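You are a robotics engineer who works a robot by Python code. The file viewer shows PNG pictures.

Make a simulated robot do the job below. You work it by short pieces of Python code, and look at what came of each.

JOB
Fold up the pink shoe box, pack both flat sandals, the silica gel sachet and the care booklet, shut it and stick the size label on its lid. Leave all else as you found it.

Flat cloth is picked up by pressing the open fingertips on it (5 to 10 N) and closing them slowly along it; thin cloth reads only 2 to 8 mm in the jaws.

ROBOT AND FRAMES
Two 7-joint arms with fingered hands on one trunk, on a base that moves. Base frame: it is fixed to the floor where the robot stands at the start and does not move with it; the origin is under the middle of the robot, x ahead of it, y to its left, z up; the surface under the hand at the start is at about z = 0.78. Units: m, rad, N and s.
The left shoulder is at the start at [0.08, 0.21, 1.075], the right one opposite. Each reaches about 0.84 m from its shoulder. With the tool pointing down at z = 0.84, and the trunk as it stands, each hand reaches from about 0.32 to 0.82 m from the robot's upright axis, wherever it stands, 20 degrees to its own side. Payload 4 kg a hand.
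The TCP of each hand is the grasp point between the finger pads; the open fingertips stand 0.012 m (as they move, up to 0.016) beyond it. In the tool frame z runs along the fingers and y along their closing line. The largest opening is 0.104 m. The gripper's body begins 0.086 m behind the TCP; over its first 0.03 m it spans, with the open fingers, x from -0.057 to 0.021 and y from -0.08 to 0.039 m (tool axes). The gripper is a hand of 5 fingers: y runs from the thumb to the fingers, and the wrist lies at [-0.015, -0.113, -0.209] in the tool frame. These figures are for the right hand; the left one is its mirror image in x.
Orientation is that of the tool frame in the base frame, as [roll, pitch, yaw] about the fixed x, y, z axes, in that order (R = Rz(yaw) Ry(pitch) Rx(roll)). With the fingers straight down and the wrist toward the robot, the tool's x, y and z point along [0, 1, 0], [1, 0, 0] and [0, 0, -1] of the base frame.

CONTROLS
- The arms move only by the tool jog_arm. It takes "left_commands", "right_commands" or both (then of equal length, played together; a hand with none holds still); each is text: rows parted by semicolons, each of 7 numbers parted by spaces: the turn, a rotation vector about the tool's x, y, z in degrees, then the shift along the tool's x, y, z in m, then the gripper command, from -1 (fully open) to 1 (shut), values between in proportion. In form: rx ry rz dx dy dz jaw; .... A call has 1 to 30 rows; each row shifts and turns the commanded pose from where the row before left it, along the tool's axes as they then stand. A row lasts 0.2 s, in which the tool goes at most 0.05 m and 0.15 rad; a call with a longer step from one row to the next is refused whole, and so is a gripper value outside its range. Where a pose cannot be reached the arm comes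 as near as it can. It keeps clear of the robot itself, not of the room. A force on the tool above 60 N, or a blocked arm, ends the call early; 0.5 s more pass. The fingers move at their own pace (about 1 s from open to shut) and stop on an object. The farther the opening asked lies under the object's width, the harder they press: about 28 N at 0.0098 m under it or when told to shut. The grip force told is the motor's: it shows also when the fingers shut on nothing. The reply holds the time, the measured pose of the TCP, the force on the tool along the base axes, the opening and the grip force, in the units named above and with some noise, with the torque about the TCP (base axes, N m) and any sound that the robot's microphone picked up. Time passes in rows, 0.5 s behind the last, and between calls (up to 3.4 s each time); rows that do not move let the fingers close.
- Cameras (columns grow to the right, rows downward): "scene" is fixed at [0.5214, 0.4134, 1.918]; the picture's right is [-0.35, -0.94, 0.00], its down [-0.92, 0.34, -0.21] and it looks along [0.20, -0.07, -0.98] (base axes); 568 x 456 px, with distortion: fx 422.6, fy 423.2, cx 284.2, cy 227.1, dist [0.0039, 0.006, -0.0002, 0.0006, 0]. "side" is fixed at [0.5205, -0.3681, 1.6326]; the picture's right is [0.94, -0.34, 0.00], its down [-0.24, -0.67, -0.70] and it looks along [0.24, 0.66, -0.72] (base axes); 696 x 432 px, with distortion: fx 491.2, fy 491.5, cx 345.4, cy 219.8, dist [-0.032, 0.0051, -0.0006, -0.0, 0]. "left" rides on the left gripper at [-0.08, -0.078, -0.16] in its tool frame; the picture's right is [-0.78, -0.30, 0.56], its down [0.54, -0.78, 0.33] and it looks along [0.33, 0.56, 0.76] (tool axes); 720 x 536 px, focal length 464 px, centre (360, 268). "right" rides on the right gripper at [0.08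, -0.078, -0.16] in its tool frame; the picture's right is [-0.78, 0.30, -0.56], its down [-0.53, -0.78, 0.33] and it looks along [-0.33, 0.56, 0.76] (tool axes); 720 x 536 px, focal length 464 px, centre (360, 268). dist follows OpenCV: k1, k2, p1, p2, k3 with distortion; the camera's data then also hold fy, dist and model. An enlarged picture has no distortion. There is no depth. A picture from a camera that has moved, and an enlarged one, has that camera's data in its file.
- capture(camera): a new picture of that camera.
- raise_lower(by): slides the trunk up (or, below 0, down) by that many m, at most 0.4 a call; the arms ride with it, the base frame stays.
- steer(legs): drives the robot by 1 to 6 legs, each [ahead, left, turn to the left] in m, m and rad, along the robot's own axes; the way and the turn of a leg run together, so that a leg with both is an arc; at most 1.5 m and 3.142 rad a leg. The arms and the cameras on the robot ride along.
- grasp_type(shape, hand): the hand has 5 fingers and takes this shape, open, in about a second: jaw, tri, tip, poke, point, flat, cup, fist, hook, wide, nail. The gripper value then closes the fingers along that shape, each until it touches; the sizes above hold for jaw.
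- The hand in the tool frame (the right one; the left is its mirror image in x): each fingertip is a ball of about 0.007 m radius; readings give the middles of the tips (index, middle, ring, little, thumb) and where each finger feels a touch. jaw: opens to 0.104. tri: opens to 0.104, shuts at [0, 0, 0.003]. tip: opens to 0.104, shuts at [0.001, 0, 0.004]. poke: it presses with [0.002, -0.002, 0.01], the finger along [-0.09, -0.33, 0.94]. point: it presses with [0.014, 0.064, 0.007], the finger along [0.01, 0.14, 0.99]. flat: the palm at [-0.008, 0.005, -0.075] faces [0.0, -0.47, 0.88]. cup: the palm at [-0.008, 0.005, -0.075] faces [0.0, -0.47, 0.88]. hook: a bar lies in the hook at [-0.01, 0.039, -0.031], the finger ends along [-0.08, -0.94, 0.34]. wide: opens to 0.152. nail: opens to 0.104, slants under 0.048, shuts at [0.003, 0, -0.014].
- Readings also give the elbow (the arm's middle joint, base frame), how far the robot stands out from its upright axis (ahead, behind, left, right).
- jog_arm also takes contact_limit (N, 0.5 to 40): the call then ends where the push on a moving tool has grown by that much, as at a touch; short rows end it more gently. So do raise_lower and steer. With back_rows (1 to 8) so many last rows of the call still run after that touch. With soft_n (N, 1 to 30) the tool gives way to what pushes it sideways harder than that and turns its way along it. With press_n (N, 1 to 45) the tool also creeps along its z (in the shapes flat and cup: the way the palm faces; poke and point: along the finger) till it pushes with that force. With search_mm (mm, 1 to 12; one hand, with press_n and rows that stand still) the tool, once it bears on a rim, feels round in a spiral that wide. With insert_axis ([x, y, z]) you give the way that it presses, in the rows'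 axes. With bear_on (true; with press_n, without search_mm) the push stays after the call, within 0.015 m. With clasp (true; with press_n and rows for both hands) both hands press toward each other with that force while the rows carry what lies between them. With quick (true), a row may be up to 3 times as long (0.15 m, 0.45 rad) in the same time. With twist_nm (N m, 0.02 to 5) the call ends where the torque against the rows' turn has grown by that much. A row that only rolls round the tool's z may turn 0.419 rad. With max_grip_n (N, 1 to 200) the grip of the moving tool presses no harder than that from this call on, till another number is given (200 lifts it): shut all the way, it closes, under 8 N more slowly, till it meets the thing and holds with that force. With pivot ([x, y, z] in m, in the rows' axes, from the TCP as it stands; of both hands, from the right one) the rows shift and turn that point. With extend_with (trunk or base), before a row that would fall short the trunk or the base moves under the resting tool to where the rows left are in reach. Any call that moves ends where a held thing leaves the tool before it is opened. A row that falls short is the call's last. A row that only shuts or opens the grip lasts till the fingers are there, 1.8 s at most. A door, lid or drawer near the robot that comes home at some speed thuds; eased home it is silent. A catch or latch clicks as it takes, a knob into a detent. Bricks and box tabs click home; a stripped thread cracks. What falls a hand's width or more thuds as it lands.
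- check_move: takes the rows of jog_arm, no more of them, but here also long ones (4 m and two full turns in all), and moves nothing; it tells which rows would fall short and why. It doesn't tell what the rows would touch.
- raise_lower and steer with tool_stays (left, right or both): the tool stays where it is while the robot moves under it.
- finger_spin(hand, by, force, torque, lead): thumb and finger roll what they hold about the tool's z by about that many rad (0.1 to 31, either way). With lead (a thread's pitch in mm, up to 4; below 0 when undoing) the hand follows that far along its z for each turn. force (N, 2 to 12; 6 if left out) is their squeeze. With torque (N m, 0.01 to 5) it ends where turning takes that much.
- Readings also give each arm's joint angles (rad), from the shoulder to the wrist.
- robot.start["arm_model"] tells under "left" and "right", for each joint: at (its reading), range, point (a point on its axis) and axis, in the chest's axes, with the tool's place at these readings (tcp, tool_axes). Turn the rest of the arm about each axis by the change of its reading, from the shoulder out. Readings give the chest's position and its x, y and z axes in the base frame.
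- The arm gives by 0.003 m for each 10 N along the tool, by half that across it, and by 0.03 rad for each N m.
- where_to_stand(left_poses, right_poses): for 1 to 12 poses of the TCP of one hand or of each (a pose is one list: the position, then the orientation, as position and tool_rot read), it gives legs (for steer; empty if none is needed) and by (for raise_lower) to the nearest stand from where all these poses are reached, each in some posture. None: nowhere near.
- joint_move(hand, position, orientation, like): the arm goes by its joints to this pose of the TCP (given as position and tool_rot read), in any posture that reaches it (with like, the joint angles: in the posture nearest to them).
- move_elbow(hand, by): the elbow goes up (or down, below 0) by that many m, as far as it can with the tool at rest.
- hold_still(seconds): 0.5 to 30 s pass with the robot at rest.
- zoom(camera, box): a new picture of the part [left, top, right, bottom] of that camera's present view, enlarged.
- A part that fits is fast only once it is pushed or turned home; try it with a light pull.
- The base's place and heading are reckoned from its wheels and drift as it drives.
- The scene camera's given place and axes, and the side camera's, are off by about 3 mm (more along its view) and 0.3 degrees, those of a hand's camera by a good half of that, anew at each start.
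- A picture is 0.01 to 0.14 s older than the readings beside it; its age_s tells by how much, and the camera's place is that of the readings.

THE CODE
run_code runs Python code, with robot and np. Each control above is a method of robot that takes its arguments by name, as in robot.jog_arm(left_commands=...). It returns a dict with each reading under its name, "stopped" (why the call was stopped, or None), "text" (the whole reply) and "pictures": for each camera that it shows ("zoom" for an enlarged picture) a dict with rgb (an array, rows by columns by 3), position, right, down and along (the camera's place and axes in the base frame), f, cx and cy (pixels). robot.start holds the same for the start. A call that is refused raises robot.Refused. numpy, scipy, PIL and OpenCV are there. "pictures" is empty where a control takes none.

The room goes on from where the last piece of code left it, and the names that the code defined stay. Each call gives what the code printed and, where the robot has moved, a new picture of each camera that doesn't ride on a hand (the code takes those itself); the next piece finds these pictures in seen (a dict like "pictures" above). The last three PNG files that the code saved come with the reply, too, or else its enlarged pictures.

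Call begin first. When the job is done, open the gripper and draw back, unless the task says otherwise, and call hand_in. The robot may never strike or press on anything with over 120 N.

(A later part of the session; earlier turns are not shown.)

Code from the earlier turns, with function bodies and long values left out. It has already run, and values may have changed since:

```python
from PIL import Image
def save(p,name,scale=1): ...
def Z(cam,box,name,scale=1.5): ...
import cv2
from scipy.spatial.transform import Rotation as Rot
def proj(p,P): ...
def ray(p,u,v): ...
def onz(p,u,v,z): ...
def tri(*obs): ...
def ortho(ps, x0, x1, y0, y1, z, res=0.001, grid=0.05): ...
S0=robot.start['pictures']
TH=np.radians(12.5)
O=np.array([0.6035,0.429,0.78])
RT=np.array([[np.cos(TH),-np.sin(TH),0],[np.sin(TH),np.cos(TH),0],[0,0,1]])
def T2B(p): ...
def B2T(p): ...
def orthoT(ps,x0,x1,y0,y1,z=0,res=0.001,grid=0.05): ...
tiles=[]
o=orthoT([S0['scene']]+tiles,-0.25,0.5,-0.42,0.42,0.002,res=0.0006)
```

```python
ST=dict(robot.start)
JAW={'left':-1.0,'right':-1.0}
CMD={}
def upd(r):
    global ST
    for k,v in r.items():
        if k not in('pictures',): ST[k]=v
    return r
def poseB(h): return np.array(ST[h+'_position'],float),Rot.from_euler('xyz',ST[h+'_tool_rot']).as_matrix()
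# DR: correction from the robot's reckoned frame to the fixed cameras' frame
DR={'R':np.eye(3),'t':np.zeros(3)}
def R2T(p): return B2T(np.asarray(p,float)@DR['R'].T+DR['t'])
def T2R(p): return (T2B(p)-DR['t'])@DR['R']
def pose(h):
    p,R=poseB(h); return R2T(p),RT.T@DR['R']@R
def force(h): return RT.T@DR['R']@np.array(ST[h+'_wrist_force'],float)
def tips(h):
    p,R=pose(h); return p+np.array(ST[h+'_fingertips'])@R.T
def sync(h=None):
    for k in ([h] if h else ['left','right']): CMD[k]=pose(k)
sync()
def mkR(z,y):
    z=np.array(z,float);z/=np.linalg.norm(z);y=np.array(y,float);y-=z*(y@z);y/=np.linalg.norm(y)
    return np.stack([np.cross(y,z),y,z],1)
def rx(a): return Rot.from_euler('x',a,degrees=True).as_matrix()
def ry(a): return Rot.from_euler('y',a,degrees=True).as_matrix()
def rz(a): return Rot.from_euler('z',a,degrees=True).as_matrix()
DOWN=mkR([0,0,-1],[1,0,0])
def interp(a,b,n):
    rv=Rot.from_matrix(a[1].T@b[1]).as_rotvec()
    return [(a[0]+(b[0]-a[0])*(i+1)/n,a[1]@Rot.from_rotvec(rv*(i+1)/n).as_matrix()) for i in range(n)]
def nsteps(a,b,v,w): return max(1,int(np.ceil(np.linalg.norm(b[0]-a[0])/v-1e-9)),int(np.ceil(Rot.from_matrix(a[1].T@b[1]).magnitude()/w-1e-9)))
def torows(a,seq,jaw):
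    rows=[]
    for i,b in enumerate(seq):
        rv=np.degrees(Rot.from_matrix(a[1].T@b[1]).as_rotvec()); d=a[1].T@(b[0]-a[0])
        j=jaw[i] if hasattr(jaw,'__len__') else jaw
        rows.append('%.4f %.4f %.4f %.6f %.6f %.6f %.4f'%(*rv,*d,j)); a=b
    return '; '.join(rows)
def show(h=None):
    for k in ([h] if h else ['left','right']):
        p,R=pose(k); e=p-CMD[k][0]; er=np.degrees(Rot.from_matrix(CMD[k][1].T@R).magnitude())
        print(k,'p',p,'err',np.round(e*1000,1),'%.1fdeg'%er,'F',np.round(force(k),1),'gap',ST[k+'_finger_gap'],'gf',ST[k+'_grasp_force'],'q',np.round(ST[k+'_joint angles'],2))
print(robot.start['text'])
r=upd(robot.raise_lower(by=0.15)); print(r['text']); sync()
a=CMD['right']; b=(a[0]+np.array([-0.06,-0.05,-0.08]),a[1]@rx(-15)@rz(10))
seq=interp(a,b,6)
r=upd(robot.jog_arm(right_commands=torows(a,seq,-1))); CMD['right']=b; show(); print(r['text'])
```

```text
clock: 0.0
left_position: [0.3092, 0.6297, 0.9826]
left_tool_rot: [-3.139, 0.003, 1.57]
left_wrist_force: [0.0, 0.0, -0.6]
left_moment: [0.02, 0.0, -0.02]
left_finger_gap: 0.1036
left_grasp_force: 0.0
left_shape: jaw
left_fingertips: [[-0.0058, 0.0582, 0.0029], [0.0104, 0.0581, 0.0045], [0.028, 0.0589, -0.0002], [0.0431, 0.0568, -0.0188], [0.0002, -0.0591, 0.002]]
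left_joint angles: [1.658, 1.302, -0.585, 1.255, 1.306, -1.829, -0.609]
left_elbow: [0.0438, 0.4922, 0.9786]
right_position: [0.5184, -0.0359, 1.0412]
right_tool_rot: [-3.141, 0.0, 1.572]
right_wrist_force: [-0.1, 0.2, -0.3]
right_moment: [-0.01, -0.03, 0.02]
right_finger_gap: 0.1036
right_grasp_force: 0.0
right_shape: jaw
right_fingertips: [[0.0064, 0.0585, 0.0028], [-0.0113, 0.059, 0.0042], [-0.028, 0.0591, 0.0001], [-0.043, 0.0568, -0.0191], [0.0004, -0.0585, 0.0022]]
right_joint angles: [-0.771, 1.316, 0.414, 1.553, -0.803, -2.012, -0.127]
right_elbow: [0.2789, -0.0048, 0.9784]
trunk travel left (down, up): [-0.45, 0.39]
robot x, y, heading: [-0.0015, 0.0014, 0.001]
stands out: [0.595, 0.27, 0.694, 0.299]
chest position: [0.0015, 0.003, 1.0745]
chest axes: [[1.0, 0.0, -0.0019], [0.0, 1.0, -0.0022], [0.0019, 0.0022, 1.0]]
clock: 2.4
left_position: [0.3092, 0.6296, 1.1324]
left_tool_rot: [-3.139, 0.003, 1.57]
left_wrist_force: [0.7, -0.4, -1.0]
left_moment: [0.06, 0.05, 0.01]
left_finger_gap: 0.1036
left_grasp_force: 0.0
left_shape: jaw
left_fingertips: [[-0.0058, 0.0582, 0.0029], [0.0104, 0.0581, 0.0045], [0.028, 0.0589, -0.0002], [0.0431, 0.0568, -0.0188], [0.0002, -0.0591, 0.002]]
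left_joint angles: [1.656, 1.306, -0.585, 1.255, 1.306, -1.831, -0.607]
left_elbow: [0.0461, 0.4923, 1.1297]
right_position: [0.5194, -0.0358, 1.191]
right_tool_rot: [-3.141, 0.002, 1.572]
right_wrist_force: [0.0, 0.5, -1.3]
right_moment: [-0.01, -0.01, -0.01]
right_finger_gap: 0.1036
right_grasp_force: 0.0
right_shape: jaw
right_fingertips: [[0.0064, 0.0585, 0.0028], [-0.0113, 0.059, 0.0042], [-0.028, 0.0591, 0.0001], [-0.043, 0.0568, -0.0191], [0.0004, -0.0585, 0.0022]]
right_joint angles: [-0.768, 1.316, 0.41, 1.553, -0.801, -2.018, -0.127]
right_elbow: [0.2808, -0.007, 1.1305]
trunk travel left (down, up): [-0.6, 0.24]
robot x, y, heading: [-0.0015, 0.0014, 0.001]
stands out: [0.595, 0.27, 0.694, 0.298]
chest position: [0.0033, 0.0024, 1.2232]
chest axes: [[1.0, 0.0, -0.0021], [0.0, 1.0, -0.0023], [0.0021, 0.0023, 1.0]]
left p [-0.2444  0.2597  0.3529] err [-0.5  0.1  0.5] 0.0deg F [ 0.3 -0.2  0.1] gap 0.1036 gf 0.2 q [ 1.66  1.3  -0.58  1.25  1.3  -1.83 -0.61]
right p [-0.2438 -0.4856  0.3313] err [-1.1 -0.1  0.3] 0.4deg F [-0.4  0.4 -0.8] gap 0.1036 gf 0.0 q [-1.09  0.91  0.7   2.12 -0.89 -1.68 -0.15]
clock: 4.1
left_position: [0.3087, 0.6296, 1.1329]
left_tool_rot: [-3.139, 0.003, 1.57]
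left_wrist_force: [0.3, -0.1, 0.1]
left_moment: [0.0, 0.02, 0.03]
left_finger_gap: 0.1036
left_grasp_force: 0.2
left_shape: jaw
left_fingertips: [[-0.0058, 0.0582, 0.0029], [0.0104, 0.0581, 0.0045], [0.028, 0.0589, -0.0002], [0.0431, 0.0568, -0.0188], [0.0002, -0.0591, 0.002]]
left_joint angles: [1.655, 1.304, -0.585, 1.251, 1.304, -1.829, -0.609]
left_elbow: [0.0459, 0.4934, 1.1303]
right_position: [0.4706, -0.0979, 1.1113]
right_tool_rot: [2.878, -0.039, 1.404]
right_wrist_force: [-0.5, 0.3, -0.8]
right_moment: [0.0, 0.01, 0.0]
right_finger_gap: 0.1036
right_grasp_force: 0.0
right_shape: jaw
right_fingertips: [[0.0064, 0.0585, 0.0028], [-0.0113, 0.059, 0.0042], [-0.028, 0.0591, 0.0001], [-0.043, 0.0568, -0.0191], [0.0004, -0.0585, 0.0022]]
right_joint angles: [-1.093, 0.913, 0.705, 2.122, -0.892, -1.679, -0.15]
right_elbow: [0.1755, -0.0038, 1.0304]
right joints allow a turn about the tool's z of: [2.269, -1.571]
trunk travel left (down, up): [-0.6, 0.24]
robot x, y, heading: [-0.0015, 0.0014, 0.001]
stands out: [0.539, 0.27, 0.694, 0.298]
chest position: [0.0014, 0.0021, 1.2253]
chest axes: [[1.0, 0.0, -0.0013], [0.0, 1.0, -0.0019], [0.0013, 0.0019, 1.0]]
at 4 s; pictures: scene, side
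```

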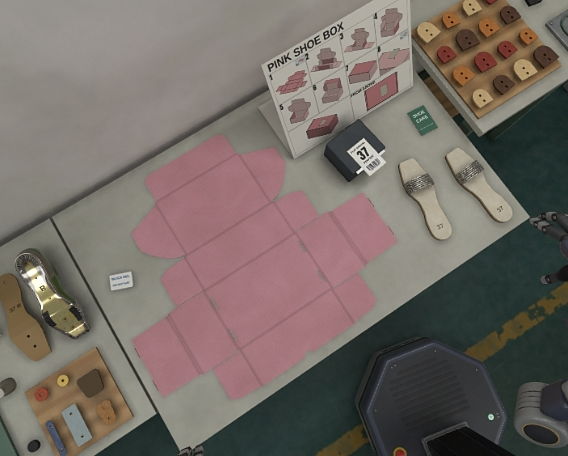

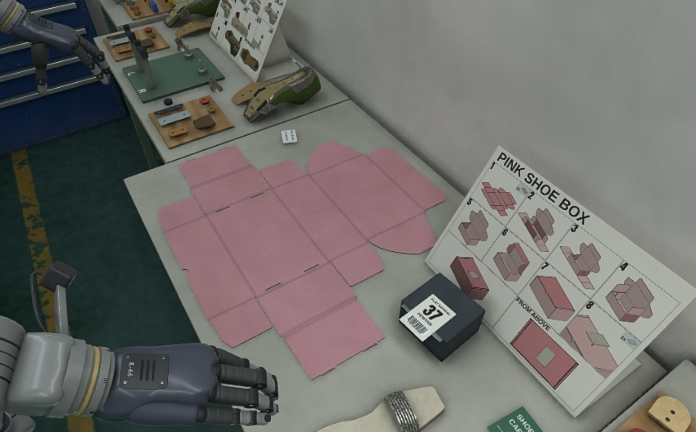

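```python
AM=robot.start['arm_model']
def fk(h,q,full=False):
    m=AM[h]; R=np.eye(3); t=np.zeros(3); pts=[];axs=[]
    for i in range(7):
        pt=np.array(m['point'][i]); ax=np.array(m['axis'][i]); ax=ax/np.linalg.norm(ax)
        pts.append(R@pt+t); axs.append(R@ax)
        Ri=Rot.from_rotvec(ax*(q[i]-m['at'][i])).as_matrix()
        t=R@(pt-Ri@pt)+t; R=R@Ri
    p=R@np.array(m['tcp'])+t; Rt=R@np.array(m['tool_axes']).T
    return (p,Rt,np.array(pts),np.array(axs)) if full else (p,Rt)
def chest():
    return R2T(ST['chest position']),RT.T@DR['R']@np.array(ST['chest axes']).T
for h in ('left','right'):
    c,Rc=chest(); p,R=fk(h,ST[h+'_joint angles']); print(h,c+Rc@p-pose(h)[0],np.degrees(Rot.from_matrix((Rc@R).T@pose(h)[1]).magnitude()))
def ik(h,p,R,q0=None,ch=None,it=60,marg=0.03):
    c,Rc=ch if ch else chest(); p=Rc.T@(np.array(p)-c); R=Rc.T@R
    q=np.array(ST[h+'_joint angles'] if q0 is None else q0,float); rg=np.array(AM[h]['range']); lo=rg[:,0]+marg;hi=rg[:,1]-marg
    for k in range(it):
        a,Ra,pts,axs=fk(h,q,True)
        e=np.r_[p-a,0.3*Rot.from_matrix(R@Ra.T).as_rotvec()]
        J=np.vstack([np.cross(axs,a-pts).T,0.3*axs.T])
        u=(q-rg.mean(1))/((rg[:,1]-rg[:,0])/2)
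        act=np.ones(7,bool)
        for _ in range(3):
            Ja=J*act; Ji=Ja.T@np.linalg.inv(Ja@Ja.T+1e-4*np.eye(6))
            dq=Ji@e+((np.eye(7)-Ji@Ja)@(-0.15*u**5*act) if k<it-8 else 0)
            bad=((q+dq<lo)&(q<=lo+1e-6))|((q+dq>hi)&(q>=hi-1e-6))
            if not (bad&act).any(): break
            act&=~bad
        dq*=min(1,0.3/max(1e-9,np.abs(dq).max())); q=np.clip(q+dq,lo,hi)
    a,Ra=fk(h,q); return q,np.linalg.norm(p-a),np.degrees(Rot.from_matrix(R@Ra.T).magnitude())
LOG=[]
def extra(r):
    keys=('clock','left_','right_','trunk','robot x','stands','chest')
    L=[l for l in r['text'].split('\n') if not l.startswith(keys) and 'joints allow' not in l]
    if L: print('  >>',' | '.join(L))
def play(L=None,Rr=None,jl=None,jr=None,quiet=False,**kw):
    # L,Rr: lists of absolute poses (T frame), one per row
    n=max(len(L or []),len(Rr or [])); seqs={}
    for h,s,j in(('left',L,jl),('right',Rr,jr)):
        if s:
            s=list(s)+[s[-1]]*(n-len(s)); j=JAW[h] if j is None else j
            j=list(j)+[j[-1]]*(n-len(j)) if hasattr(j,'__len__') else [j]*n
            seqs[h]=(s,j)
    for i in range(0,n,30):
        args={h+'_commands':torows(CMD[h],s[i:i+30],j[i:i+30]) for h,(s,j) in seqs.items()}
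        r=upd(robot.jog_arm(**args,**kw)); extra(r)
        for h,(s,j) in seqs.items():
            CMD[h]=s[i:i+30][-1]; JAW[h]=j[i:i+30][-1]
            if r['stopped'] or any(k in kw for k in('press_n','soft_n')): sync(h)
        if r['stopped']: print('STOPPED',r['stopped']); break
    if not quiet:
        for h in seqs: show(h)
    return r
def path(h,wps,v=0.03,w=0.12,start=None):
    a=start or CMD[h]; out=[]
    for b in wps:
        b=(np.array(b[0],float),a[1] if b[1] is None else b[1]); out+=interp(a,b,nsteps(a,b,v,w)); a=b
    return out
def go(h,p=None,R=None,v=0.03,w=0.12,jaw=None,d=None,**kw):
    p=CMD[h][0] if p is None else np.array(p,float)
    if d is not None: p=p+np.array(d,float)
    return run(h,path(h,[(p,R)],v,w),jaw,**kw)
def run(h,s,jaw=None,**kw): return play(L=s,jl=jaw,**kw) if h=='left' else play(Rr=s,jr=jaw,**kw)
def shape(h,s):
    r=upd(robot.grasp_type(shape=s,hand=h)); JAW[h]=-1.0; extra(r); return r
NEUT=DOWN@rx(25)
print(NEUT)
go('left',[-0.24,0.05,0.30],rz(-12.5)@NEUT)
go('right',[-0.15,-0.50,0.30],rz(-12.5)@NEUT)
```

```text
left [-0.0026 -0.0016  0.0027] 0.2413177422135415
right [-0.0029 -0.0018  0.0013] 0.3845041203795952
[[ 0.      0.9063 -0.4226]
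 [ 1.      0.      0.    ]
 [ 0.     -0.4226 -0.9063]]
left p [-0.2414  0.0494  0.3015] err [-1.4 -0.6  1.5] 0.5deg F [-0.9  0.4  0.5] gap 0.1035 gf 0.1 q [ 1.53  1.5  -1.16  1.74  1.52 -1.77  0.18]
right p [-0.1499 -0.5015  0.2994] err [ 0.1 -1.5 -0.6] 0.5deg F [0.8 0.4 1. ] gap 0.1037 gf 0.0 q [-0.64  1.4   0.88  1.12 -0.99 -1.88 -0.25]
at 8 s; pictures: scene, side
```

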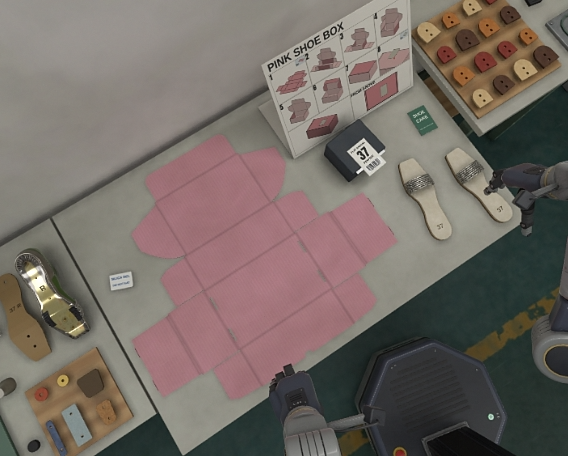

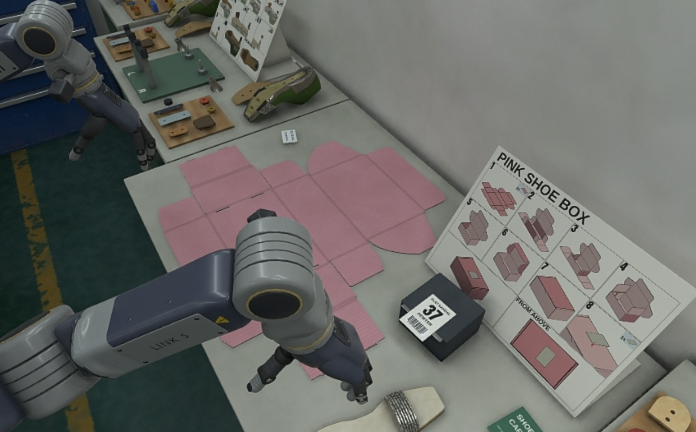

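```python
def TILT(a): return DOWN@rx(-a)
play(L=path('left',[([-0.24,0.0,0.30],rz(-12.5)@TILT(15))]),Rr=path('right',[([-0.17,-0.50,0.30],rz(-12.5)@TILT(15))]))
def base():
    x,y,hd=ST['robot x, y, heading']; p=R2T([x,y,0]); Rm=RT.T@DR['R']@Rot.from_euler('z',hd).as_matrix()
    return p[0],p[1],np.arctan2(Rm[1,0],Rm[0,0])
print(base())
r=upd(robot.steer(legs=[[0,0,-base()[2]]])); extra(r); print(base())
x,y,hd=base()
r=upd(robot.steer(legs=[[-0.62-x,-y,0]])); extra(r); print(base()); sync(); show()
for h in('left','right'): save(robot.capture(camera=h)['pictures'][h],h+'.png')
```

```text
left p [-0.2405 -0.0003  0.3031] err [-0.5 -0.3  3.1] 0.5deg F [-0.3  0.6  0.5] gap 0.1035 gf 0.0 q [ 1.83  0.91 -0.98  2.27  1.2  -1.48  0.07]
right p [-0.1713 -0.5005  0.2992] err [-1.3 -0.5 -0.8] 0.3deg F [ 0.2  0.5 -0.5] gap 0.1037 gf 0.0 q [-1.02  0.98  0.91  1.9  -0.69 -1.46 -0.36]
(np.float64(-0.6832086632274924), np.float64(-0.28651820621193125), np.float64(-0.21716615649929116))
(np.float64(-0.6824718414423436), np.float64(-0.28504270844611457), np.float64(0.00283384350070882))
(np.float64(-0.6223352535818409), np.float64(-0.011473977044852198), np.float64(-0.006166156499291207))
left p [-0.2509  0.3649  0.301 ] err [0. 0. 0.] 0.0deg F [-0.5 -0.9 -0.5] gap 0.1035 gf 0.0 q [ 1.83  0.91 -0.98  2.27  1.2  -1.48  0.07]
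right p [-0.076  -0.1068  0.3002] err [0. 0. 0.] 0.0deg F [ 0.7  0.4 -0.8] gap 0.1037 gf 0.1 q [-1.02  0.98  0.91  1.9  -0.69 -1.46 -0.35]
at 14 s; pictures: scene, side, left.png, right.png
```

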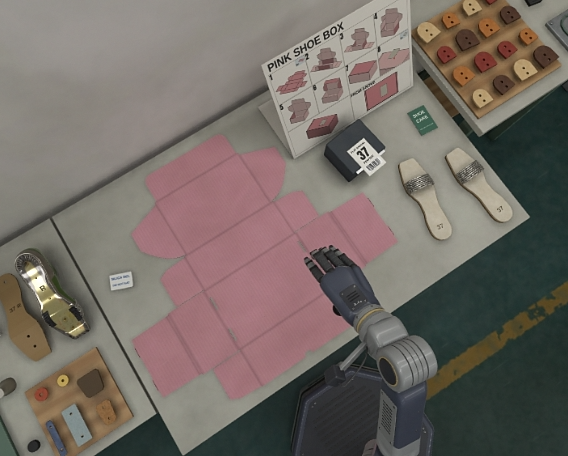

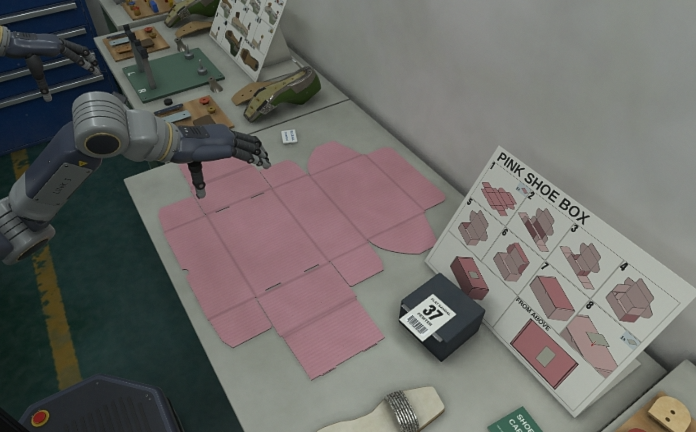

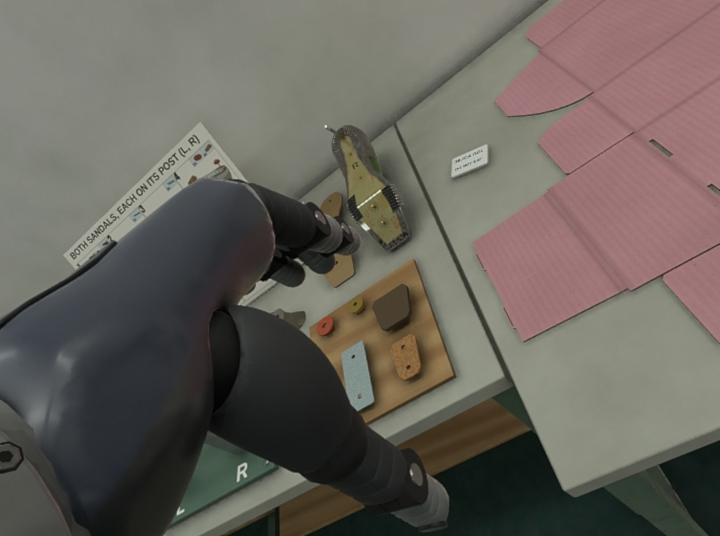

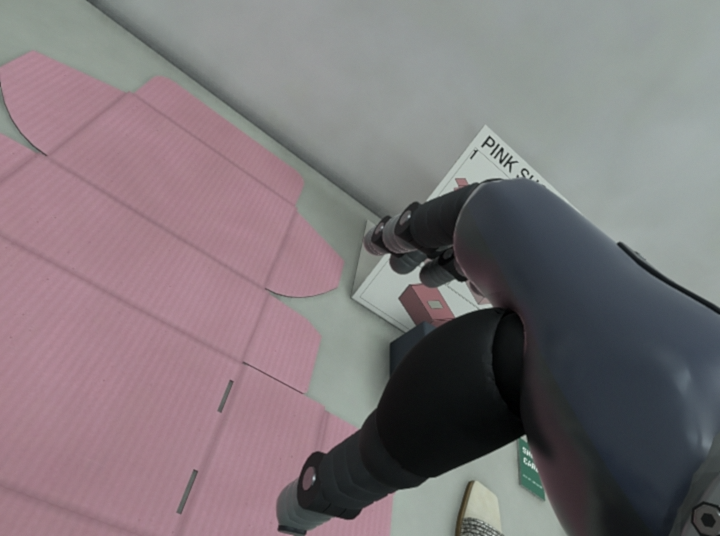

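```python
def toT(p,hand=False):
    q=dict(p); M=RT.T@DR['R'] if hand else RT.T
    q['position']=R2T(p['position']) if hand else B2T(p['position'])
    for k in('right','down','along'): q[k]=M@np.array(p[k],float)
    return q
def cap(c): return toT(robot.capture(camera=c)['pictures'][c],c in('left','right'))
def zm(c,box): return toT(robot.zoom(camera=c,box=[int(b) for b in box])['pictures']['zoom'],c in('left','right'))
CAM={c:toT(S0[c]) for c in('scene','side')}
def zat(c,P,rad):
    p=CAM[c] if c in CAM else cap(c); u,v=proj(p,P); h,w=p['rgb'].shape[:2]
    d=(np.array(P)-p['position'])@p['along']; hh=min(h/2,max(h/12,p['f']*rad/d)); ww=hh*w/h
    u=np.clip(u,ww,w-ww); v=np.clip(v,hh,h-hh)
    return zm(c,[u-ww,v-hh,u+ww,v+hh])
def Hm(pt,ax,a):
    R=Rot.from_rotvec(np.array(ax,float)*np.radians(a)).as_matrix(); M=np.eye(4); M[:3,:3]=R; M[:3,3]=np.array(pt)-R@np.array(pt); return M
BX=dict(x=0,y=0,yaw=0,z=0.001,roll=0,pitch=0,F=0,B=0,eFL=0,eFR=0,eBL=0,eBR=0,lid=0,fL=0,fR=0,tuck=0,sL=0,sR=0,iL=0,iR=0)
def frames(b):
    M0=np.eye(4); M0[:3,:3]=rz(b['yaw'])@ry(b['pitch'])@rx(b['roll']); M0[:3,3]=[b['x'],b['y'],b['z']]
    F={'floor':M0}
    F['F']=M0@Hm([-0.0895,0,0],[0,1,0],b['F']); F['B']=M0@Hm([0.0895,0,0],[0,-1,0],b['B'])
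    F['lid']=F['B']@Hm([0.199,0,0],[0,-1,0],b['lid']); F['tuck']=F['lid']@Hm([0.374,0,0],[0,-1,0],b['tuck'])
    for s,n in((1,'L'),(-1,'R')):
        F['eF'+n]=F['F']@Hm([0,s*0.143,0],[s,0,0],b['eF'+n]); F['eB'+n]=F['B']@Hm([0,s*0.143,0],[s,0,0],b['eB'+n])
        F['f'+n]=F['lid']@Hm([0,s*0.135,0],[s,0,0],b['f'+n])
        F['s'+n]=M0@Hm([0,s*0.147,0],[s,0,0],b['s'+n]); F['t'+n]=F['s'+n]@Hm([0,s*0.254,0],[s,0,0],b['i'+n]/2); F['i'+n]=F['t'+n]@Hm([0,s*0.262,0],[s,0,0],b['i'+n]/2)
    return F
POLY={'floor':[(-.0895,-.147),(-.0895,.147),(.0895,.147),(.0895,-.147)],'F':[(-.0895,-.143),(-.197,-.143),(-.197,.143),(-.0895,.143)],
'B':[(.0895,-.143),(.199,-.143),(.199,.143),(.0895,.143)],'lid':[(.199,-.135),(.374,-.135),(.374,.135),(.199,.135)],
'tuck':[(.374,-.131),(.434,-.131),(.448,-.125),(.454,-.111),(.454,.111),(.448,.125),(.434,.131),(.374,.131)]}
for s,n in((1,'L'),(-1,'R')):
    m=lambda L:[(x,s*y) for x,y in L]
    POLY['eF'+n]=m([(-.0925,.143),(-.0925,.225),(-.096,.228),(-.179,.228),(-.191,.203),(-.195,.143)])
    POLY['eB'+n]=m([(.093,.143),(.093,.225),(.096,.228),(.180,.228),(.192,.203),(.196,.143)])
    POLY['f'+n]=m([(.201,.135),(.203,.152),(.210,.169),(.220,.185),(.235,.202),(.253,.218),(.275,.234),(.332,.234),(.367,.135)])
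    POLY['s'+n]=m([(-.091,.147),(-.091,.254),(.091,.254),(.091,.147)]); POLY['t'+n]=m([(-.087,.254),(-.087,.262),(.087,.262),(.087,.254)])
    POLY['i'+n]=m([(-.087,.262),(-.0835,.368),(.0845,.368),(.087,.262)])
def bp(name,x,y,z=0,b=None): return (frames(b or BX)[name]@np.array([x,y,z,1]))[:3]
def polys(b=None):
    F=frames(b or BX); return {k:np.array([(F[k]@np.array([x,y,0,1]))[:3] for x,y in v]) for k,v in POLY.items()}
def over(p,b=None,scale=1.0,pts=None,wire=True):
    im=cv2.resize(p['rgb'],None,fx=scale,fy=scale,interpolation=cv2.INTER_CUBIC) if scale!=1 else p['rgb'].copy()
    f=lambda P:tuple(np.round(((proj(p,P)+0.5)*scale-0.5)*16).astype(int).tolist())
    if wire:
      for k,P in polys(b).items():
        for i in range(len(P)):
            A,B_=P[i],P[(i+1)%len(P)]
            if min((A-p['position'])@p['along'],(B_-p['position'])@p['along'])>0.02: cv2.line(im,f(A),f(B_),(0,255,0),1,cv2.LINE_AA,4)
    for P in (pts if pts is not None else []): cv2.circle(im,f(np.array(P)),48,(255,255,0),1,cv2.LINE_AA,4)
    return im
def out(name,*ims):
    ims=[i['rgb'] if isinstance(i,dict) else i for i in ims]; H=max(i.shape[0] for i in ims)
    Image.fromarray(np.hstack([np.pad(i,((0,H-i.shape[0]),(0,0),(0,0))) for i in ims])).save(name+'.png')
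PL,PR=cap('left'),cap('right')
out('a',over(PL),over(PR))
out('b',over(zat('scene',tips('right')[1],0.1),pts=tips('right')),over(zat('side',tips('right')[1],0.1),pts=tips('right')))
```

```text
at 14 s; pictures: a.png, b.png
```

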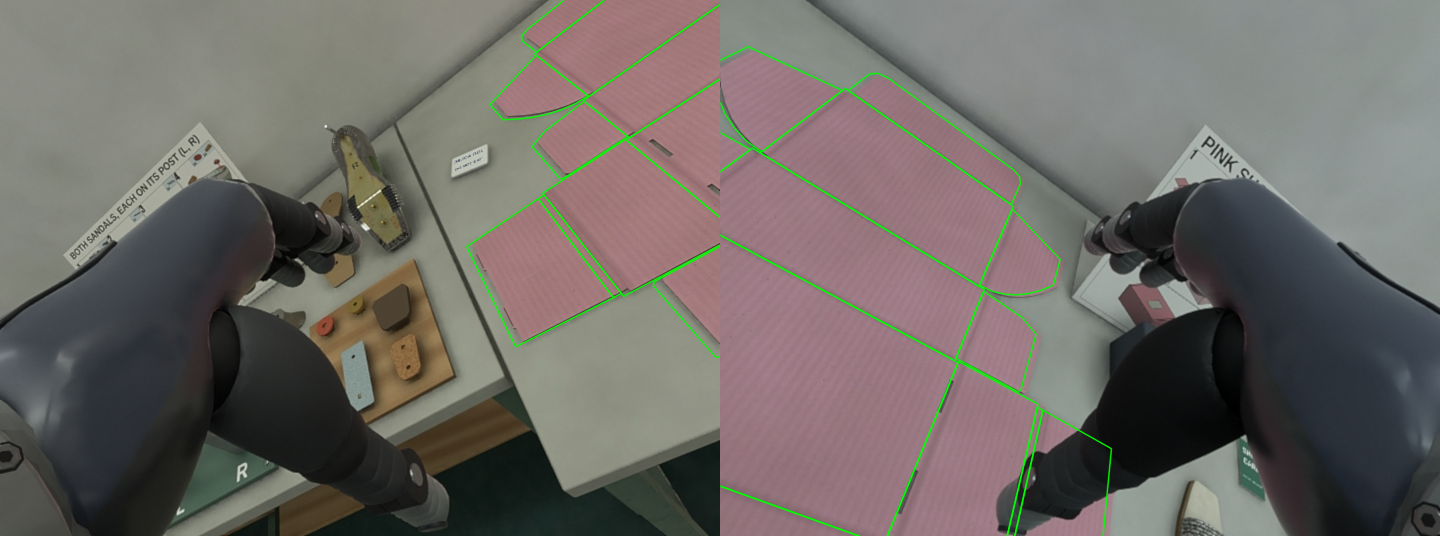

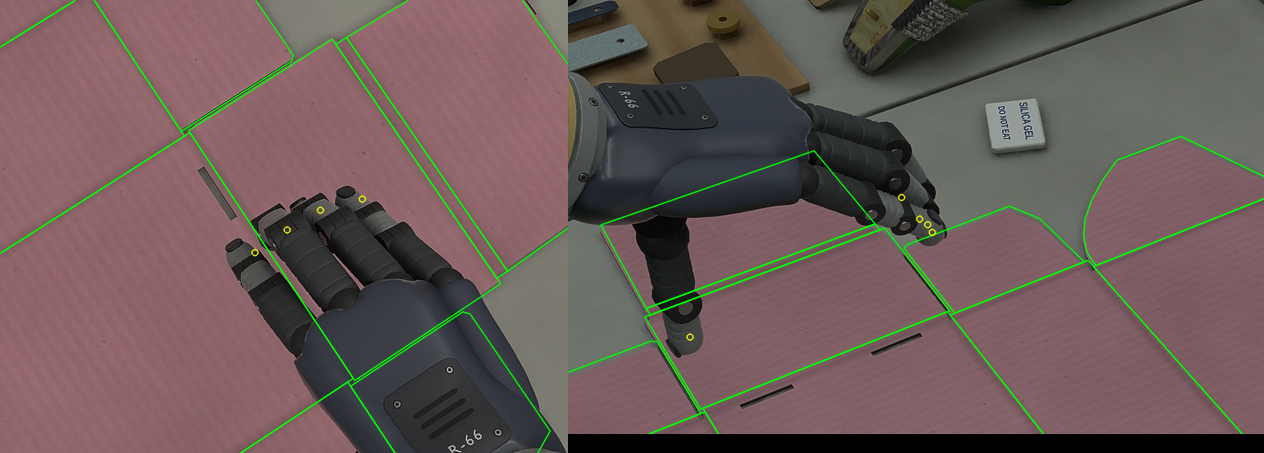

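```python
from scipy.optimize import least_squares
from scipy.ndimage import map_coordinates, gaussian_filter
def pinkness(p):
    im=gaussian_filter(p['rgb'].astype(float),(0.7,0.7,0)); return (im[...,0]-im[...,1])/(im.sum(-1)+20)*3, im.mean(-1)
OUT=[]
for n in 'LR':
    OUT+=[('eF'+n,2,3),('eF'+n,3,4),('eF'+n,4,5),('eB'+n,2,3),('eB'+n,3,4),('eB'+n,4,5),('f'+n,6,7),('f'+n,7,8),('i'+n,0,1),('i'+n,2,3),('i'+n,1,2)]
OUT+=[('F',1,2),('tuck',0,1),('tuck',3,4),('tuck',6,7)]
def edgeobs(p,b=None,edges=None,rng=12):
    pk,br=pinkness(p); P=polys(b); h,w=pk.shape; obs=[]
    for k,i,j in (edges or OUT):
        A,B_=P[k][i],P[k][j]; n=max(2,int(np.linalg.norm(A-B_)/0.008)); c=proj(p,P[k].mean(0))
        for t in np.linspace(0.15,0.85,n):
            X=A+(B_-A)*t
            if (X-p['position'])@p['along']<0.05: continue
            u=proj(p,X); d=proj(p,X+(B_-A)*0.01)-u; nn=np.array([-d[1],d[0]])/np.linalg.norm(d)
            if nn@(u-c)<0: nn=-nn
            if not(rng<u[0]<w-rng and rng<u[1]<h-rng): continue
            s=np.arange(-rng,rng+.01,0.25); c_=[u[1]+s*nn[1],u[0]+s*nn[0]]
            v=map_coordinates(pk,c_,order=1); bb=map_coordinates(br,c_,order=1)
            a0,a1=v[:6].mean(),v[-6:].mean()
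            if a0<0.15 or a1>0.07 or bb[-6:].mean()<75: continue
            m=np.argmax(v<(a0+a1)/2); obs.append((k,i,j,t,u+s[m]*nn,nn))
    return obs
def resid(p,obs,b):
    P=polys(b); X=np.array([P[k][i]+(P[k][j]-P[k][i])*t for k,i,j,t,u,nn in obs]); U=np.array([o[4] for o in obs]); N=np.array([o[5] for o in obs])
    return ((proj(p,X)-U)*N).sum(1)*((X-p['position'])@p['along'])/p['f']*1000
def fitbox(pics,keys,b=None,edges=None,it=2,rng=12):
    b=dict(b or BX)
    for _ in range(it):
        ob=[(p,edgeobs(p,b,edges,rng)) for p in pics]; ob=[o for o in ob if len(o[1])]
        f=lambda x:np.concatenate([resid(p,o,{**b,**dict(zip(keys,x))}) for p,o in ob])
        s=least_squares(f,[b[k] for k in keys],loss='soft_l1',f_scale=0.7,x_scale=[0.001 if k in 'xyz' else 1 for k in keys]); b.update(zip(keys,map(float,s.x)))
    print('fit',{k:round(b[k],4) for k in keys},'n',len(s.fun),'mad %.2f'%np.median(np.abs(s.fun))); return b
pics={'left':[PL],'right':[PR]}
for pl,pr in(([-0.15,0.24,0.22],[-0.15,-0.26,0.22]),([-0.05,0.2,0.15],[-0.05,-0.2,0.15])):
    play(L=path('left',[(pl,TILT(0))]),Rr=path('right',[(pr,TILT(0))])); upd(robot.hold_still(seconds=0.5))
    for h in pics: pics[h].append(cap(h))
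for h in pics:
    for p in pics[h]: fitbox([p],['x','y','yaw'])
    fitbox(pics[h],['x','y','yaw','z'])
fitbox([toT(t) for t in tiles],['x','y','yaw']); fitbox([CAM['side']],['x','y','yaw'])
bb=fitbox(pics['left']+pics['right'],['x','y','yaw','z'])
out('a',over(pics['left'][2],bb),over(pics['right'][2],bb))
```

```text
left p [-0.15    0.2367  0.2196] err [-0.  -3.3 -0.4] 0.2deg F [ 0.1 -0.5 -0.5] gap 0.1035 gf 0.1 q [ 1.11  0.94 -1.19  2.04  0.71 -1.6   0.55]
right p [-0.1519 -0.2635  0.2201] err [-1.9 -3.5  0.1] 0.2deg F [ 1.6 -0.2  0.7] gap 0.1037 gf 0.0 q [-0.67  0.89  1.13  2.04 -0.48 -1.79 -0.8 ]
left p [-0.0494  0.1993  0.1494] err [ 0.6 -0.7 -0.6] 0.2deg F [-1.1 -0.5  0.3] gap 0.1035 gf 0.0 q [ 0.82  0.92 -1.23  1.62  0.55 -1.32  0.57]
right p [-0.0527 -0.2016  0.1504] err [-2.7 -1.6  0.4] 0.2deg F [0.5 0.2 0.3] gap 0.1037 gf 0.0 q [-0.76  0.85  1.14  1.63 -0.48 -1.38 -0.54]
fit {'x': 0.0016, 'y': -0.0081, 'yaw': 0.1164} n 96 mad 0.27
fit {'x': 0.0012, 'y': -0.0086, 'yaw': -0.0321} n 97 mad 0.32
fit {'x': 0.002, 'y': -0.0074, 'yaw': 0.1767} n 54 mad 0.15
fit {'x': 0.0012, 'y': -0.0081, 'yaw': 0.1097, 'z': 0.0016} n 246 mad 0.36
fit {'x': 0.0018, 'y': -0.0089, 'yaw': 0.306} n 104 mad 0.35
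fit {'x': 0.0009, 'y': -0.0099, 'yaw': 0.1945} n 98 mad 0.83
fit {'x': 0.0038, 'y': -0.0096, 'yaw': 0.1036} n 57 mad 0.33
fit {'x': -0.0009, 'y': -0.0091, 'yaw': 0.3462, 'z': 0.0036} n 253 mad 0.53
fit {'x': 0.0005, 'y': -0.0001, 'yaw': 0.0759} n 359 mad 0.48
fit {'x': -0.0025, 'y': -0.0034, 'yaw': 0.1724} n 236 mad 0.53
fit {'x': 0.0005, 'y': -0.0087, 'yaw': 0.1972, 'z': 0.0028} n 502 mad 0.54
at 20 s; pictures: scene, side, a.png
```

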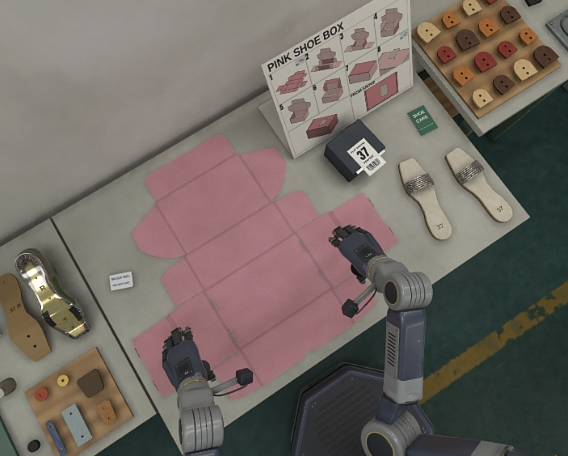

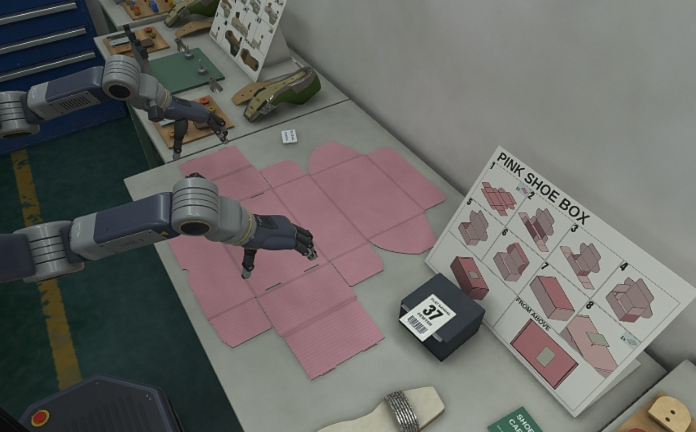

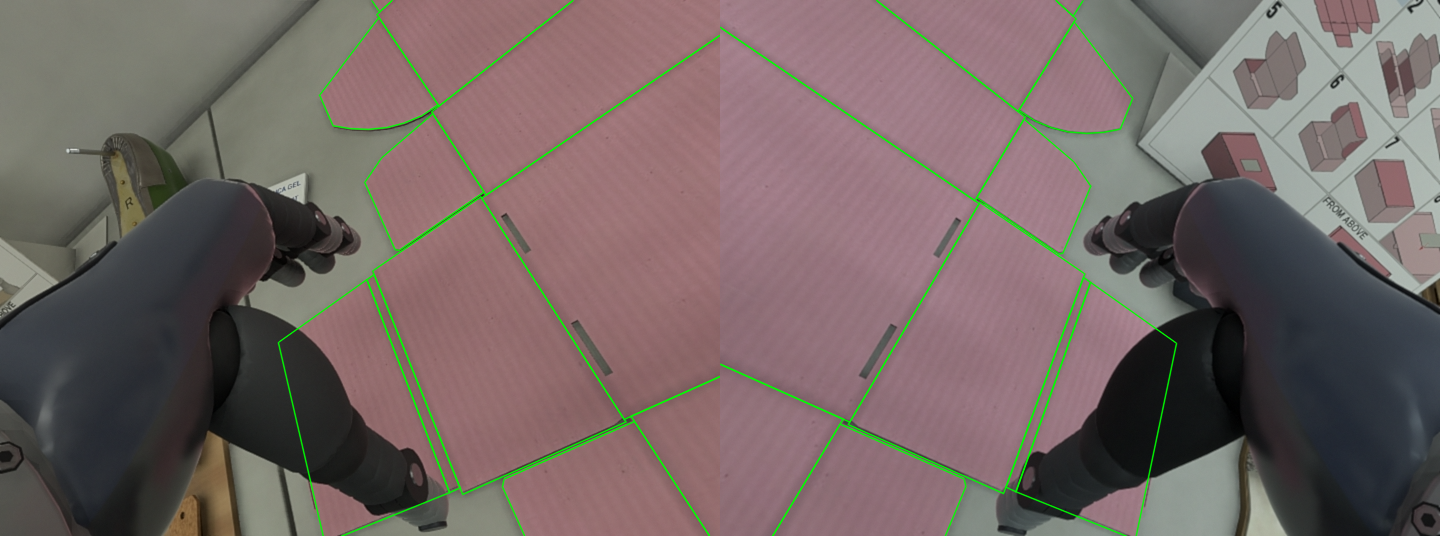

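```python
def corr(dx,dy,dyaw):
    # things appear at (dx,dy,dyaw) off their true place: fold the inverse into DR
    Rz_=rz(-dyaw); Rn=RT@Rz_@RT.T
    DR['t']=Rn@(DR['t']-O-RT@np.array([dx,dy,0]))+O; DR['R']=Rn@DR['R']
    for h in CMD: CMD[h]=(Rz_@(CMD[h][0]-np.array([dx,dy,0])),Rz_@CMD[h][1])
corr(0.0,-0.0087,0.12)
CAMOFF={'side':np.array([0.003,0.0034,0]),'scene':np.zeros(3)}
def cap(c):
    q=toT(robot.capture(camera=c)['pictures'][c],c in('left','right')); q['position']=q['position']+CAMOFF.get(c,0); return q
def zm(c,box):
    q=toT(robot.zoom(camera=c,box=[int(b) for b in box])['pictures']['zoom'],c in('left','right')); q['position']=q['position']+CAMOFF.get(c,0); return q
CAM={c:cap(c) for c in('scene','side')}
fitbox([cap('left'),cap('right')],['x','y','yaw']); print(CAM['side']['position'],CAM['scene']['position'])
play(L=path('left',[([-0.1,0.05,0.25],rx(-38)@TILT(0))]),Rr=path('right',[([-0.3,-0.4,0.15],TILT(0))]))
def jaw(h,j,n=1,**kw): return run(h,[CMD[h]]*n,j,quiet=True,**kw)
def prof(h,label):
    p,R=pose(h); z=zat('side',p+R@np.array([0,-0.02,-0.06]),0.11); im=over(z,pts=tips(h),wire=False)
    for ax,col in((1,(0,255,0)),(2,(80,160,255))):
        cv2.line(im,tuple(proj(z,p).astype(int).tolist()),tuple(proj(z,p+0.03*R[:,ax]).astype(int).tolist()),col,1)
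    cv2.putText(im,label,(100,25),0,0.7,(255,255,0),2); print(label,ST[h+'_fingertips'],ST[h+'_finger_gap']); return im[:,90:600]
ims=[prof('left','jaw open')]
jaw('left',0.85); ims.append(prof('left','jaw .85'))
shape('left','nail'); jaw('left',0.3); ims.append(prof('left','nail .3'))
out('a',*ims); ims=[]
shape('left','poke'); ims.append(prof('left','poke'))
shape('left','point'); ims.append(prof('left','point'))
shape('left','flat'); ims.append(prof('left','flat'))
out('b',*ims)
```

```text
fit {'x': 0.0027, 'y': -0.0004, 'yaw': 0.1715} n 110 mad 0.85
[-0.2506 -0.7568  0.8526] [-0.0835  0.0025  1.138 ]
left p [-0.101   0.0476  0.2497] err [-1.  -2.4 -0.3] 0.4deg F [-1.5 -0.2  0.3] gap 0.1035 gf 0.0 q [ 0.7   0.78 -1.    1.86  0.81 -1.28  0.92]
right p [-0.3015 -0.4013  0.15  ] err [-1.5 -1.3  0. ] 0.2deg F [ 0.5 -0.   0.2] gap 0.1037 gf 0.1 q [-0.04  0.38  1.22  2.13  0.26 -2.01 -1.06]
jaw open [[-0.0058, 0.0582, 0.0029], [0.0104, 0.0581, 0.0045], [0.028, 0.0589, -0.0002], [0.0431, 0.0568, -0.0188], [0.0002, -0.0591, 0.002]] 0.1035
jaw .85 [[-0.006, 0.0108, 0.0046], [0.0106, 0.011, 0.0038], [0.0267, 0.0119, -0.0001], [0.0429, 0.0122, -0.0123], [0.0001, -0.0121, 0.0027]] 0.0082
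nail .3 [[-0.0017, 0.0264, -0.0139], [0.0097, -0.004, -0.0467], [0.0256, -0.0069, -0.055], [0.0362, -0.0076, -0.0623], [-0.0012, -0.026, -0.015]] 0.0367
poke [[-0.0007, 0.0067, 0.0059], [0.0084, -0.0028, -0.0406], [0.0255, -0.0072, -0.0502], [0.0381, -0.0082, -0.0545], [-0.0103, -0.0007, -0.0365]] 0.0
point [[-0.0134, 0.0607, 0.0018], [0.0101, -0.0072, -0.0517], [0.0247, -0.0112, -0.0576], [0.0367, -0.01, -0.061], [-0.0192, 0.0337, -0.0271]] 0.0
flat [[-0.0114, 0.0929, -0.0198], [0.0109, 0.0988, -0.0108], [0.0324, 0.0919, -0.0183], [0.0574, 0.0659, -0.0276], [-0.0424, 0.056, -0.0475]] 0.0
at 32 s; pictures: scene, side, a.png, b.png
```

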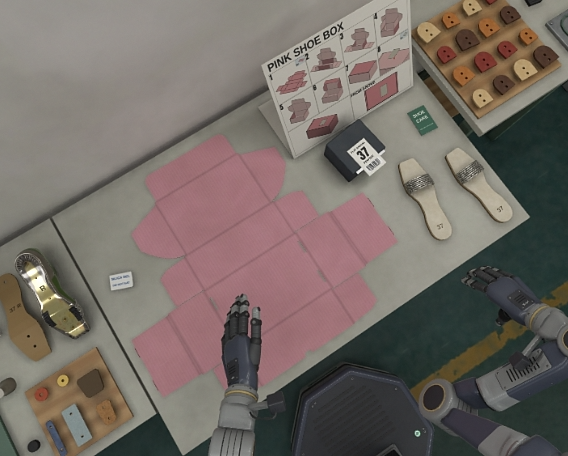

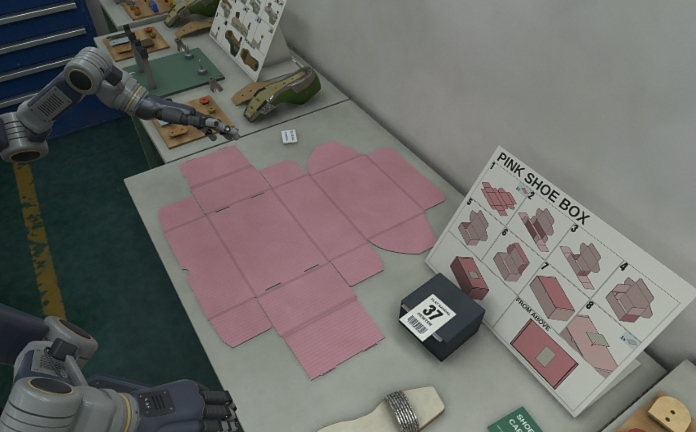

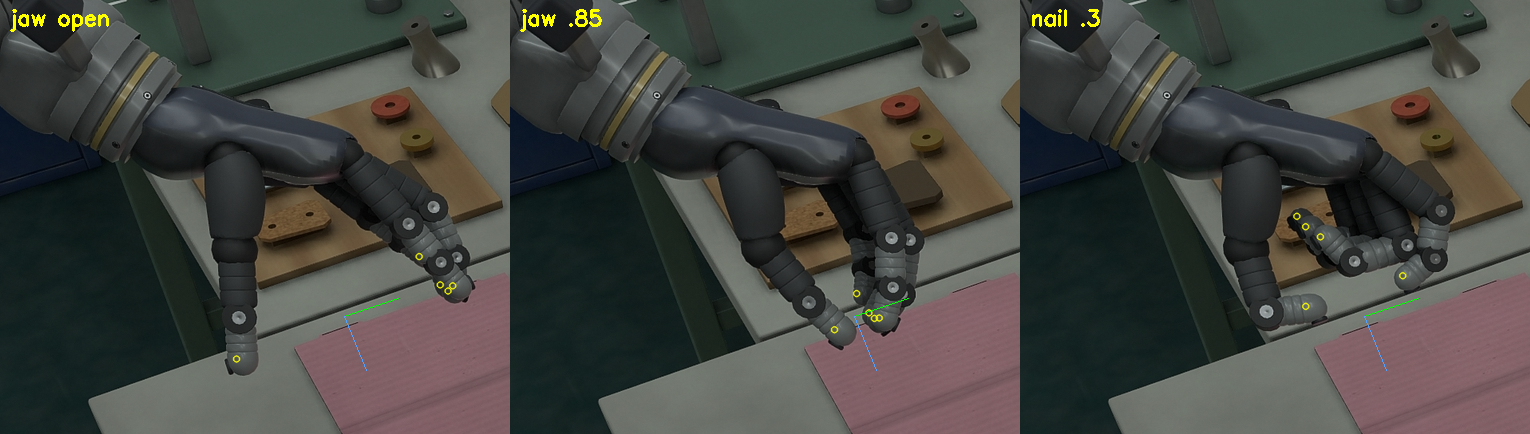

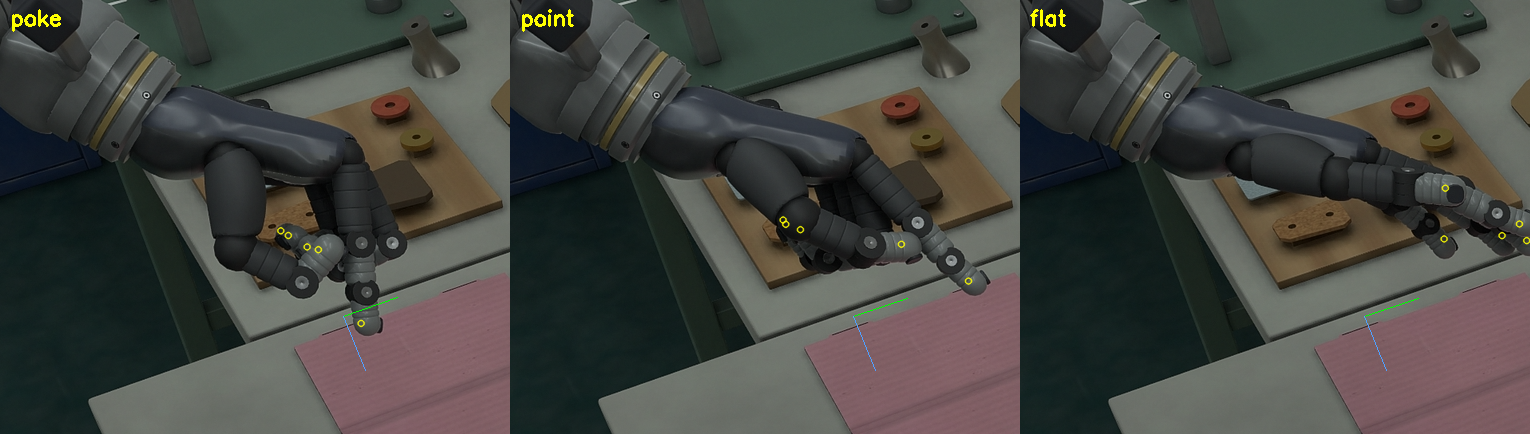

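```python
shape('left','poke'); shape('right','poke')
def tipoff(h,i=0): return np.array(ST[h+'_fingertips'][i])
def tp(h,P,R,i=0,off=None): return (np.array(P,float)-R@(tipoff(h,i) if off is None else np.array(off)),R)
def tgo(h,P,R=None,i=0,v=0.03,w=0.12,jaw=None,**kw):
    R=CMD[h][1] if R is None else R
    return run(h,path(h,[tp(h,P,R,i)],v,w),jaw,**kw)
def touches(h):
    return {k:v for k,v in LAST.items() if k.startswith(h) and 'touch' in k}
_upd=upd
def upd(r):
    global LAST
    LAST=r
    for k,v in r.items():
        if k!='pictures': ST[k]=v
    return r
play(L=path('left',[tp('left',[-0.15,0.28,0.1],TILT(10)),tp('left',[-0.15,0.28,0.03],TILT(10))]),Rr=path('right',[tp('right',[-0.15,-0.28,0.15],TILT(10)),tp('right',[-0.15,-0.28,0.03],TILT(10))]))
for h,s in(('left',1),('right',-1)):
    r=tgo(h,[-0.15,s*0.28,-0.005],v=0.002,contact_limit=2.5); print(tips(h)[0]); 
    upd(robot.hold_still(seconds=1)); print(tips(h)[0],force(h))
print(LAST['text'])
play(L=path('left',[tp('left',[-0.15,0.28,0.03],TILT(10)),tp('left',[-0.0,0.11,0.03],rz(-20)@TILT(10))]),Rr=path('right',[tp('right',[-0.15,-0.28,0.03],TILT(10)),tp('right',[0,-0.11,0.03],rz(20)@TILT(10))]))
for h,s in(('left',1),('right',-1)):
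    r=tgo(h,[0,s*0.11,-0.005],v=0.002,contact_limit=2.5); print(tips(h)[0]); 
    upd(robot.hold_still(seconds=1)); print(tips(h)[0],force(h))
```

```text
left p [-0.1544  0.2811  0.0324] err [-2.8 -0.7  0.9] 0.3deg F [-0.4  0.6 -0.8] gap 0.0 gf 0.0 q [ 1.81  0.55 -1.92  1.81  0.32 -0.8   0.26]
right p [-0.159  -0.281   0.0304] err [-0.8  0.3 -3.3] 0.2deg F [ 0.2  0.6 -0.1] gap 0.0 gf 0.0 q [-0.91 -0.21  1.1   1.83  0.32 -0.92 -0.18]
  >> stopped in row 14 (left hand): the force on the tool changed by as much as was asked; the commanded pose now lies on the row's line, as far along as the tool got
STOPPED stopped in row 14 (left hand): the force on the tool changed by as much as was asked; the commanded pose now lies on the row's line, as far along as the tool got
left p [-0.1525  0.2807  0.0098] err [0. 0. 0.] 0.0deg F [-0.6  0.1 -0.2] gap 0.0 gf 0.1 q [ 1.68  0.72 -2.01  1.75  0.23 -0.68  0.56]
[-0.1519  0.2794  0.0072]
[-0.1519  0.2794  0.0073] [ 0.1733 -0.1413  0.4   ]
  >> stopped in row 15 (right hand): the force on the tool changed by as much as was asked; the commanded pose now lies on the row's line, as far along as the tool got
STOPPED stopped in row 15 (right hand): the force on the tool changed by as much as was asked; the commanded pose now lies on the row's line, as far along as the tool got
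right p [-0.1546 -0.2826  0.0101] err [0. 0. 0.] 0.0deg F [-0.7 -0.5  1.9] gap 0.0 gf 0.0 q [-0.91 -0.2   1.09  1.75  0.33 -0.85 -0.21]
[-0.1537 -0.2798  0.0069]
[-0.1518 -0.2793  0.0067] [0.6627 0.6714 1.8   ]
clock: 46.6
left_position: [0.3951, 0.6613, 0.7899]
left_tool_rot: [2.966, -0.004, 1.788]
left_wrist_force: [-0.8, -0.1, 0.8]
left_mean force: [-0.2, 0.19, 0.13]
left_moment: [-0.02, 0.0, 0.04]
left_finger_gap: 0.0
left_grasp_force: 0.0
left_shape: poke
left_fingertips: [[-0.0037, -0.0012, 0.0033], [0.0089, -0.0042, -0.047], [0.0253, -0.0072, -0.0549], [0.0375, -0.009, -0.0622], [-0.0053, -0.0032, -0.0412]]
left_joint angles: [1.682, 0.717, -2.012, 1.752, 0.234, -0.681, 0.564]
left_elbow: [-0.0499, 0.6946, 1.0052]
right_position: [0.5159, 0.1126, 0.7891]
right_tool_rot: [2.968, 0.0, 1.789]
right_wrist_force: [0.5, 0.8, 1.8]
right_mean force: [-0.15, -0.25, 1.93]
right_moment: [0.01, -0.02, 0.01]
right_finger_gap: 0.0
right_grasp_force: 0.0
right_shape: poke
right_fingertips: [[0.0016, 0.0023, 0.0028], [-0.0093, -0.0035, -0.0474], [-0.0243, -0.0082, -0.0554], [-0.0377, -0.0088, -0.0606], [0.0056, -0.0035, -0.0413]]
right_touch: [[0.0042, 0.0046, 0.0114], -, -, -, -]
right_joint angles: [-0.911, -0.194, 1.087, 1.751, 0.326, -0.85, -0.209]
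right_elbow: [0.0762, 0.0407, 0.932]
trunk travel left (down, up): [-0.599, 0.241]
robot x, y, heading: [-0.0016, 0.2831, 0.212]
stands out: [0.506, 0.27, 0.485, 0.34]
chest position: [0.0019, 0.2859, 1.2231]
chest axes: [[0.9769, 0.2135, -0.0013], [-0.2135, 0.9769, -0.0005], [0.0012, 0.0008, 1.0]]
left p [0.0022 0.1131 0.0352] err [ 0.4 -0.1  1.7] 0.2deg F [ 0.6 -0.6 -0.7] gap 0.0 gf 0.0 q [ 0.66  0.91 -1.52  1.25  0.57 -0.64  0.49]
right p [-0.0035 -0.1109  0.0304] err [-1.5  1.5 -2. ] 0.4deg F [0.  0.  0.5] gap 0.0 gf 0.0 q [-0.68  0.59  0.98  1.25  0.04 -0.94 -0.75]
  >> stopped in row 13 (left hand): the force on the tool changed by as much as was asked; the commanded pose now lies on the row's line, as far along as the tool got
STOPPED stopped in row 13 (left hand): the force on the tool changed by as much as was asked; the commanded pose now lies on the row's line, as far along as the tool got
left p [0.0035 0.1127 0.0126] err [0. 0. 0.] 0.0deg F [-0.9 -0.2  1.4] gap 0.0 gf 0.0 q [ 0.64  0.87 -1.52  1.19  0.55 -0.59  0.48]
[0.0033 0.1107 0.0088]
[0.0033 0.1107 0.0088] [0.5535 0.1835 2.4   ]
  >> stopped in row 12 (right hand): the force on the tool changed by as much as was asked; the commanded pose now lies on the row's line, as far along as the tool got
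STOPPED stopped in row 12 (right hand): the force on the tool changed by as much as was asked; the commanded pose now lies on the row's line, as far along as the tool got
right p [-0.0005 -0.1124  0.0128] err [0. 0. 0.] 0.0deg F [ 0.4 -1.2  1.2] gap 0.0 gf 0.1 q [-0.66  0.58  0.97  1.2   0.06 -0.89 -0.77]
[-0.0021 -0.1103  0.0098]
[-0.0006 -0.1108  0.0096] [-1.6284 -0.8651  2.5   ]
at 58 s; pictures: scene, side
```

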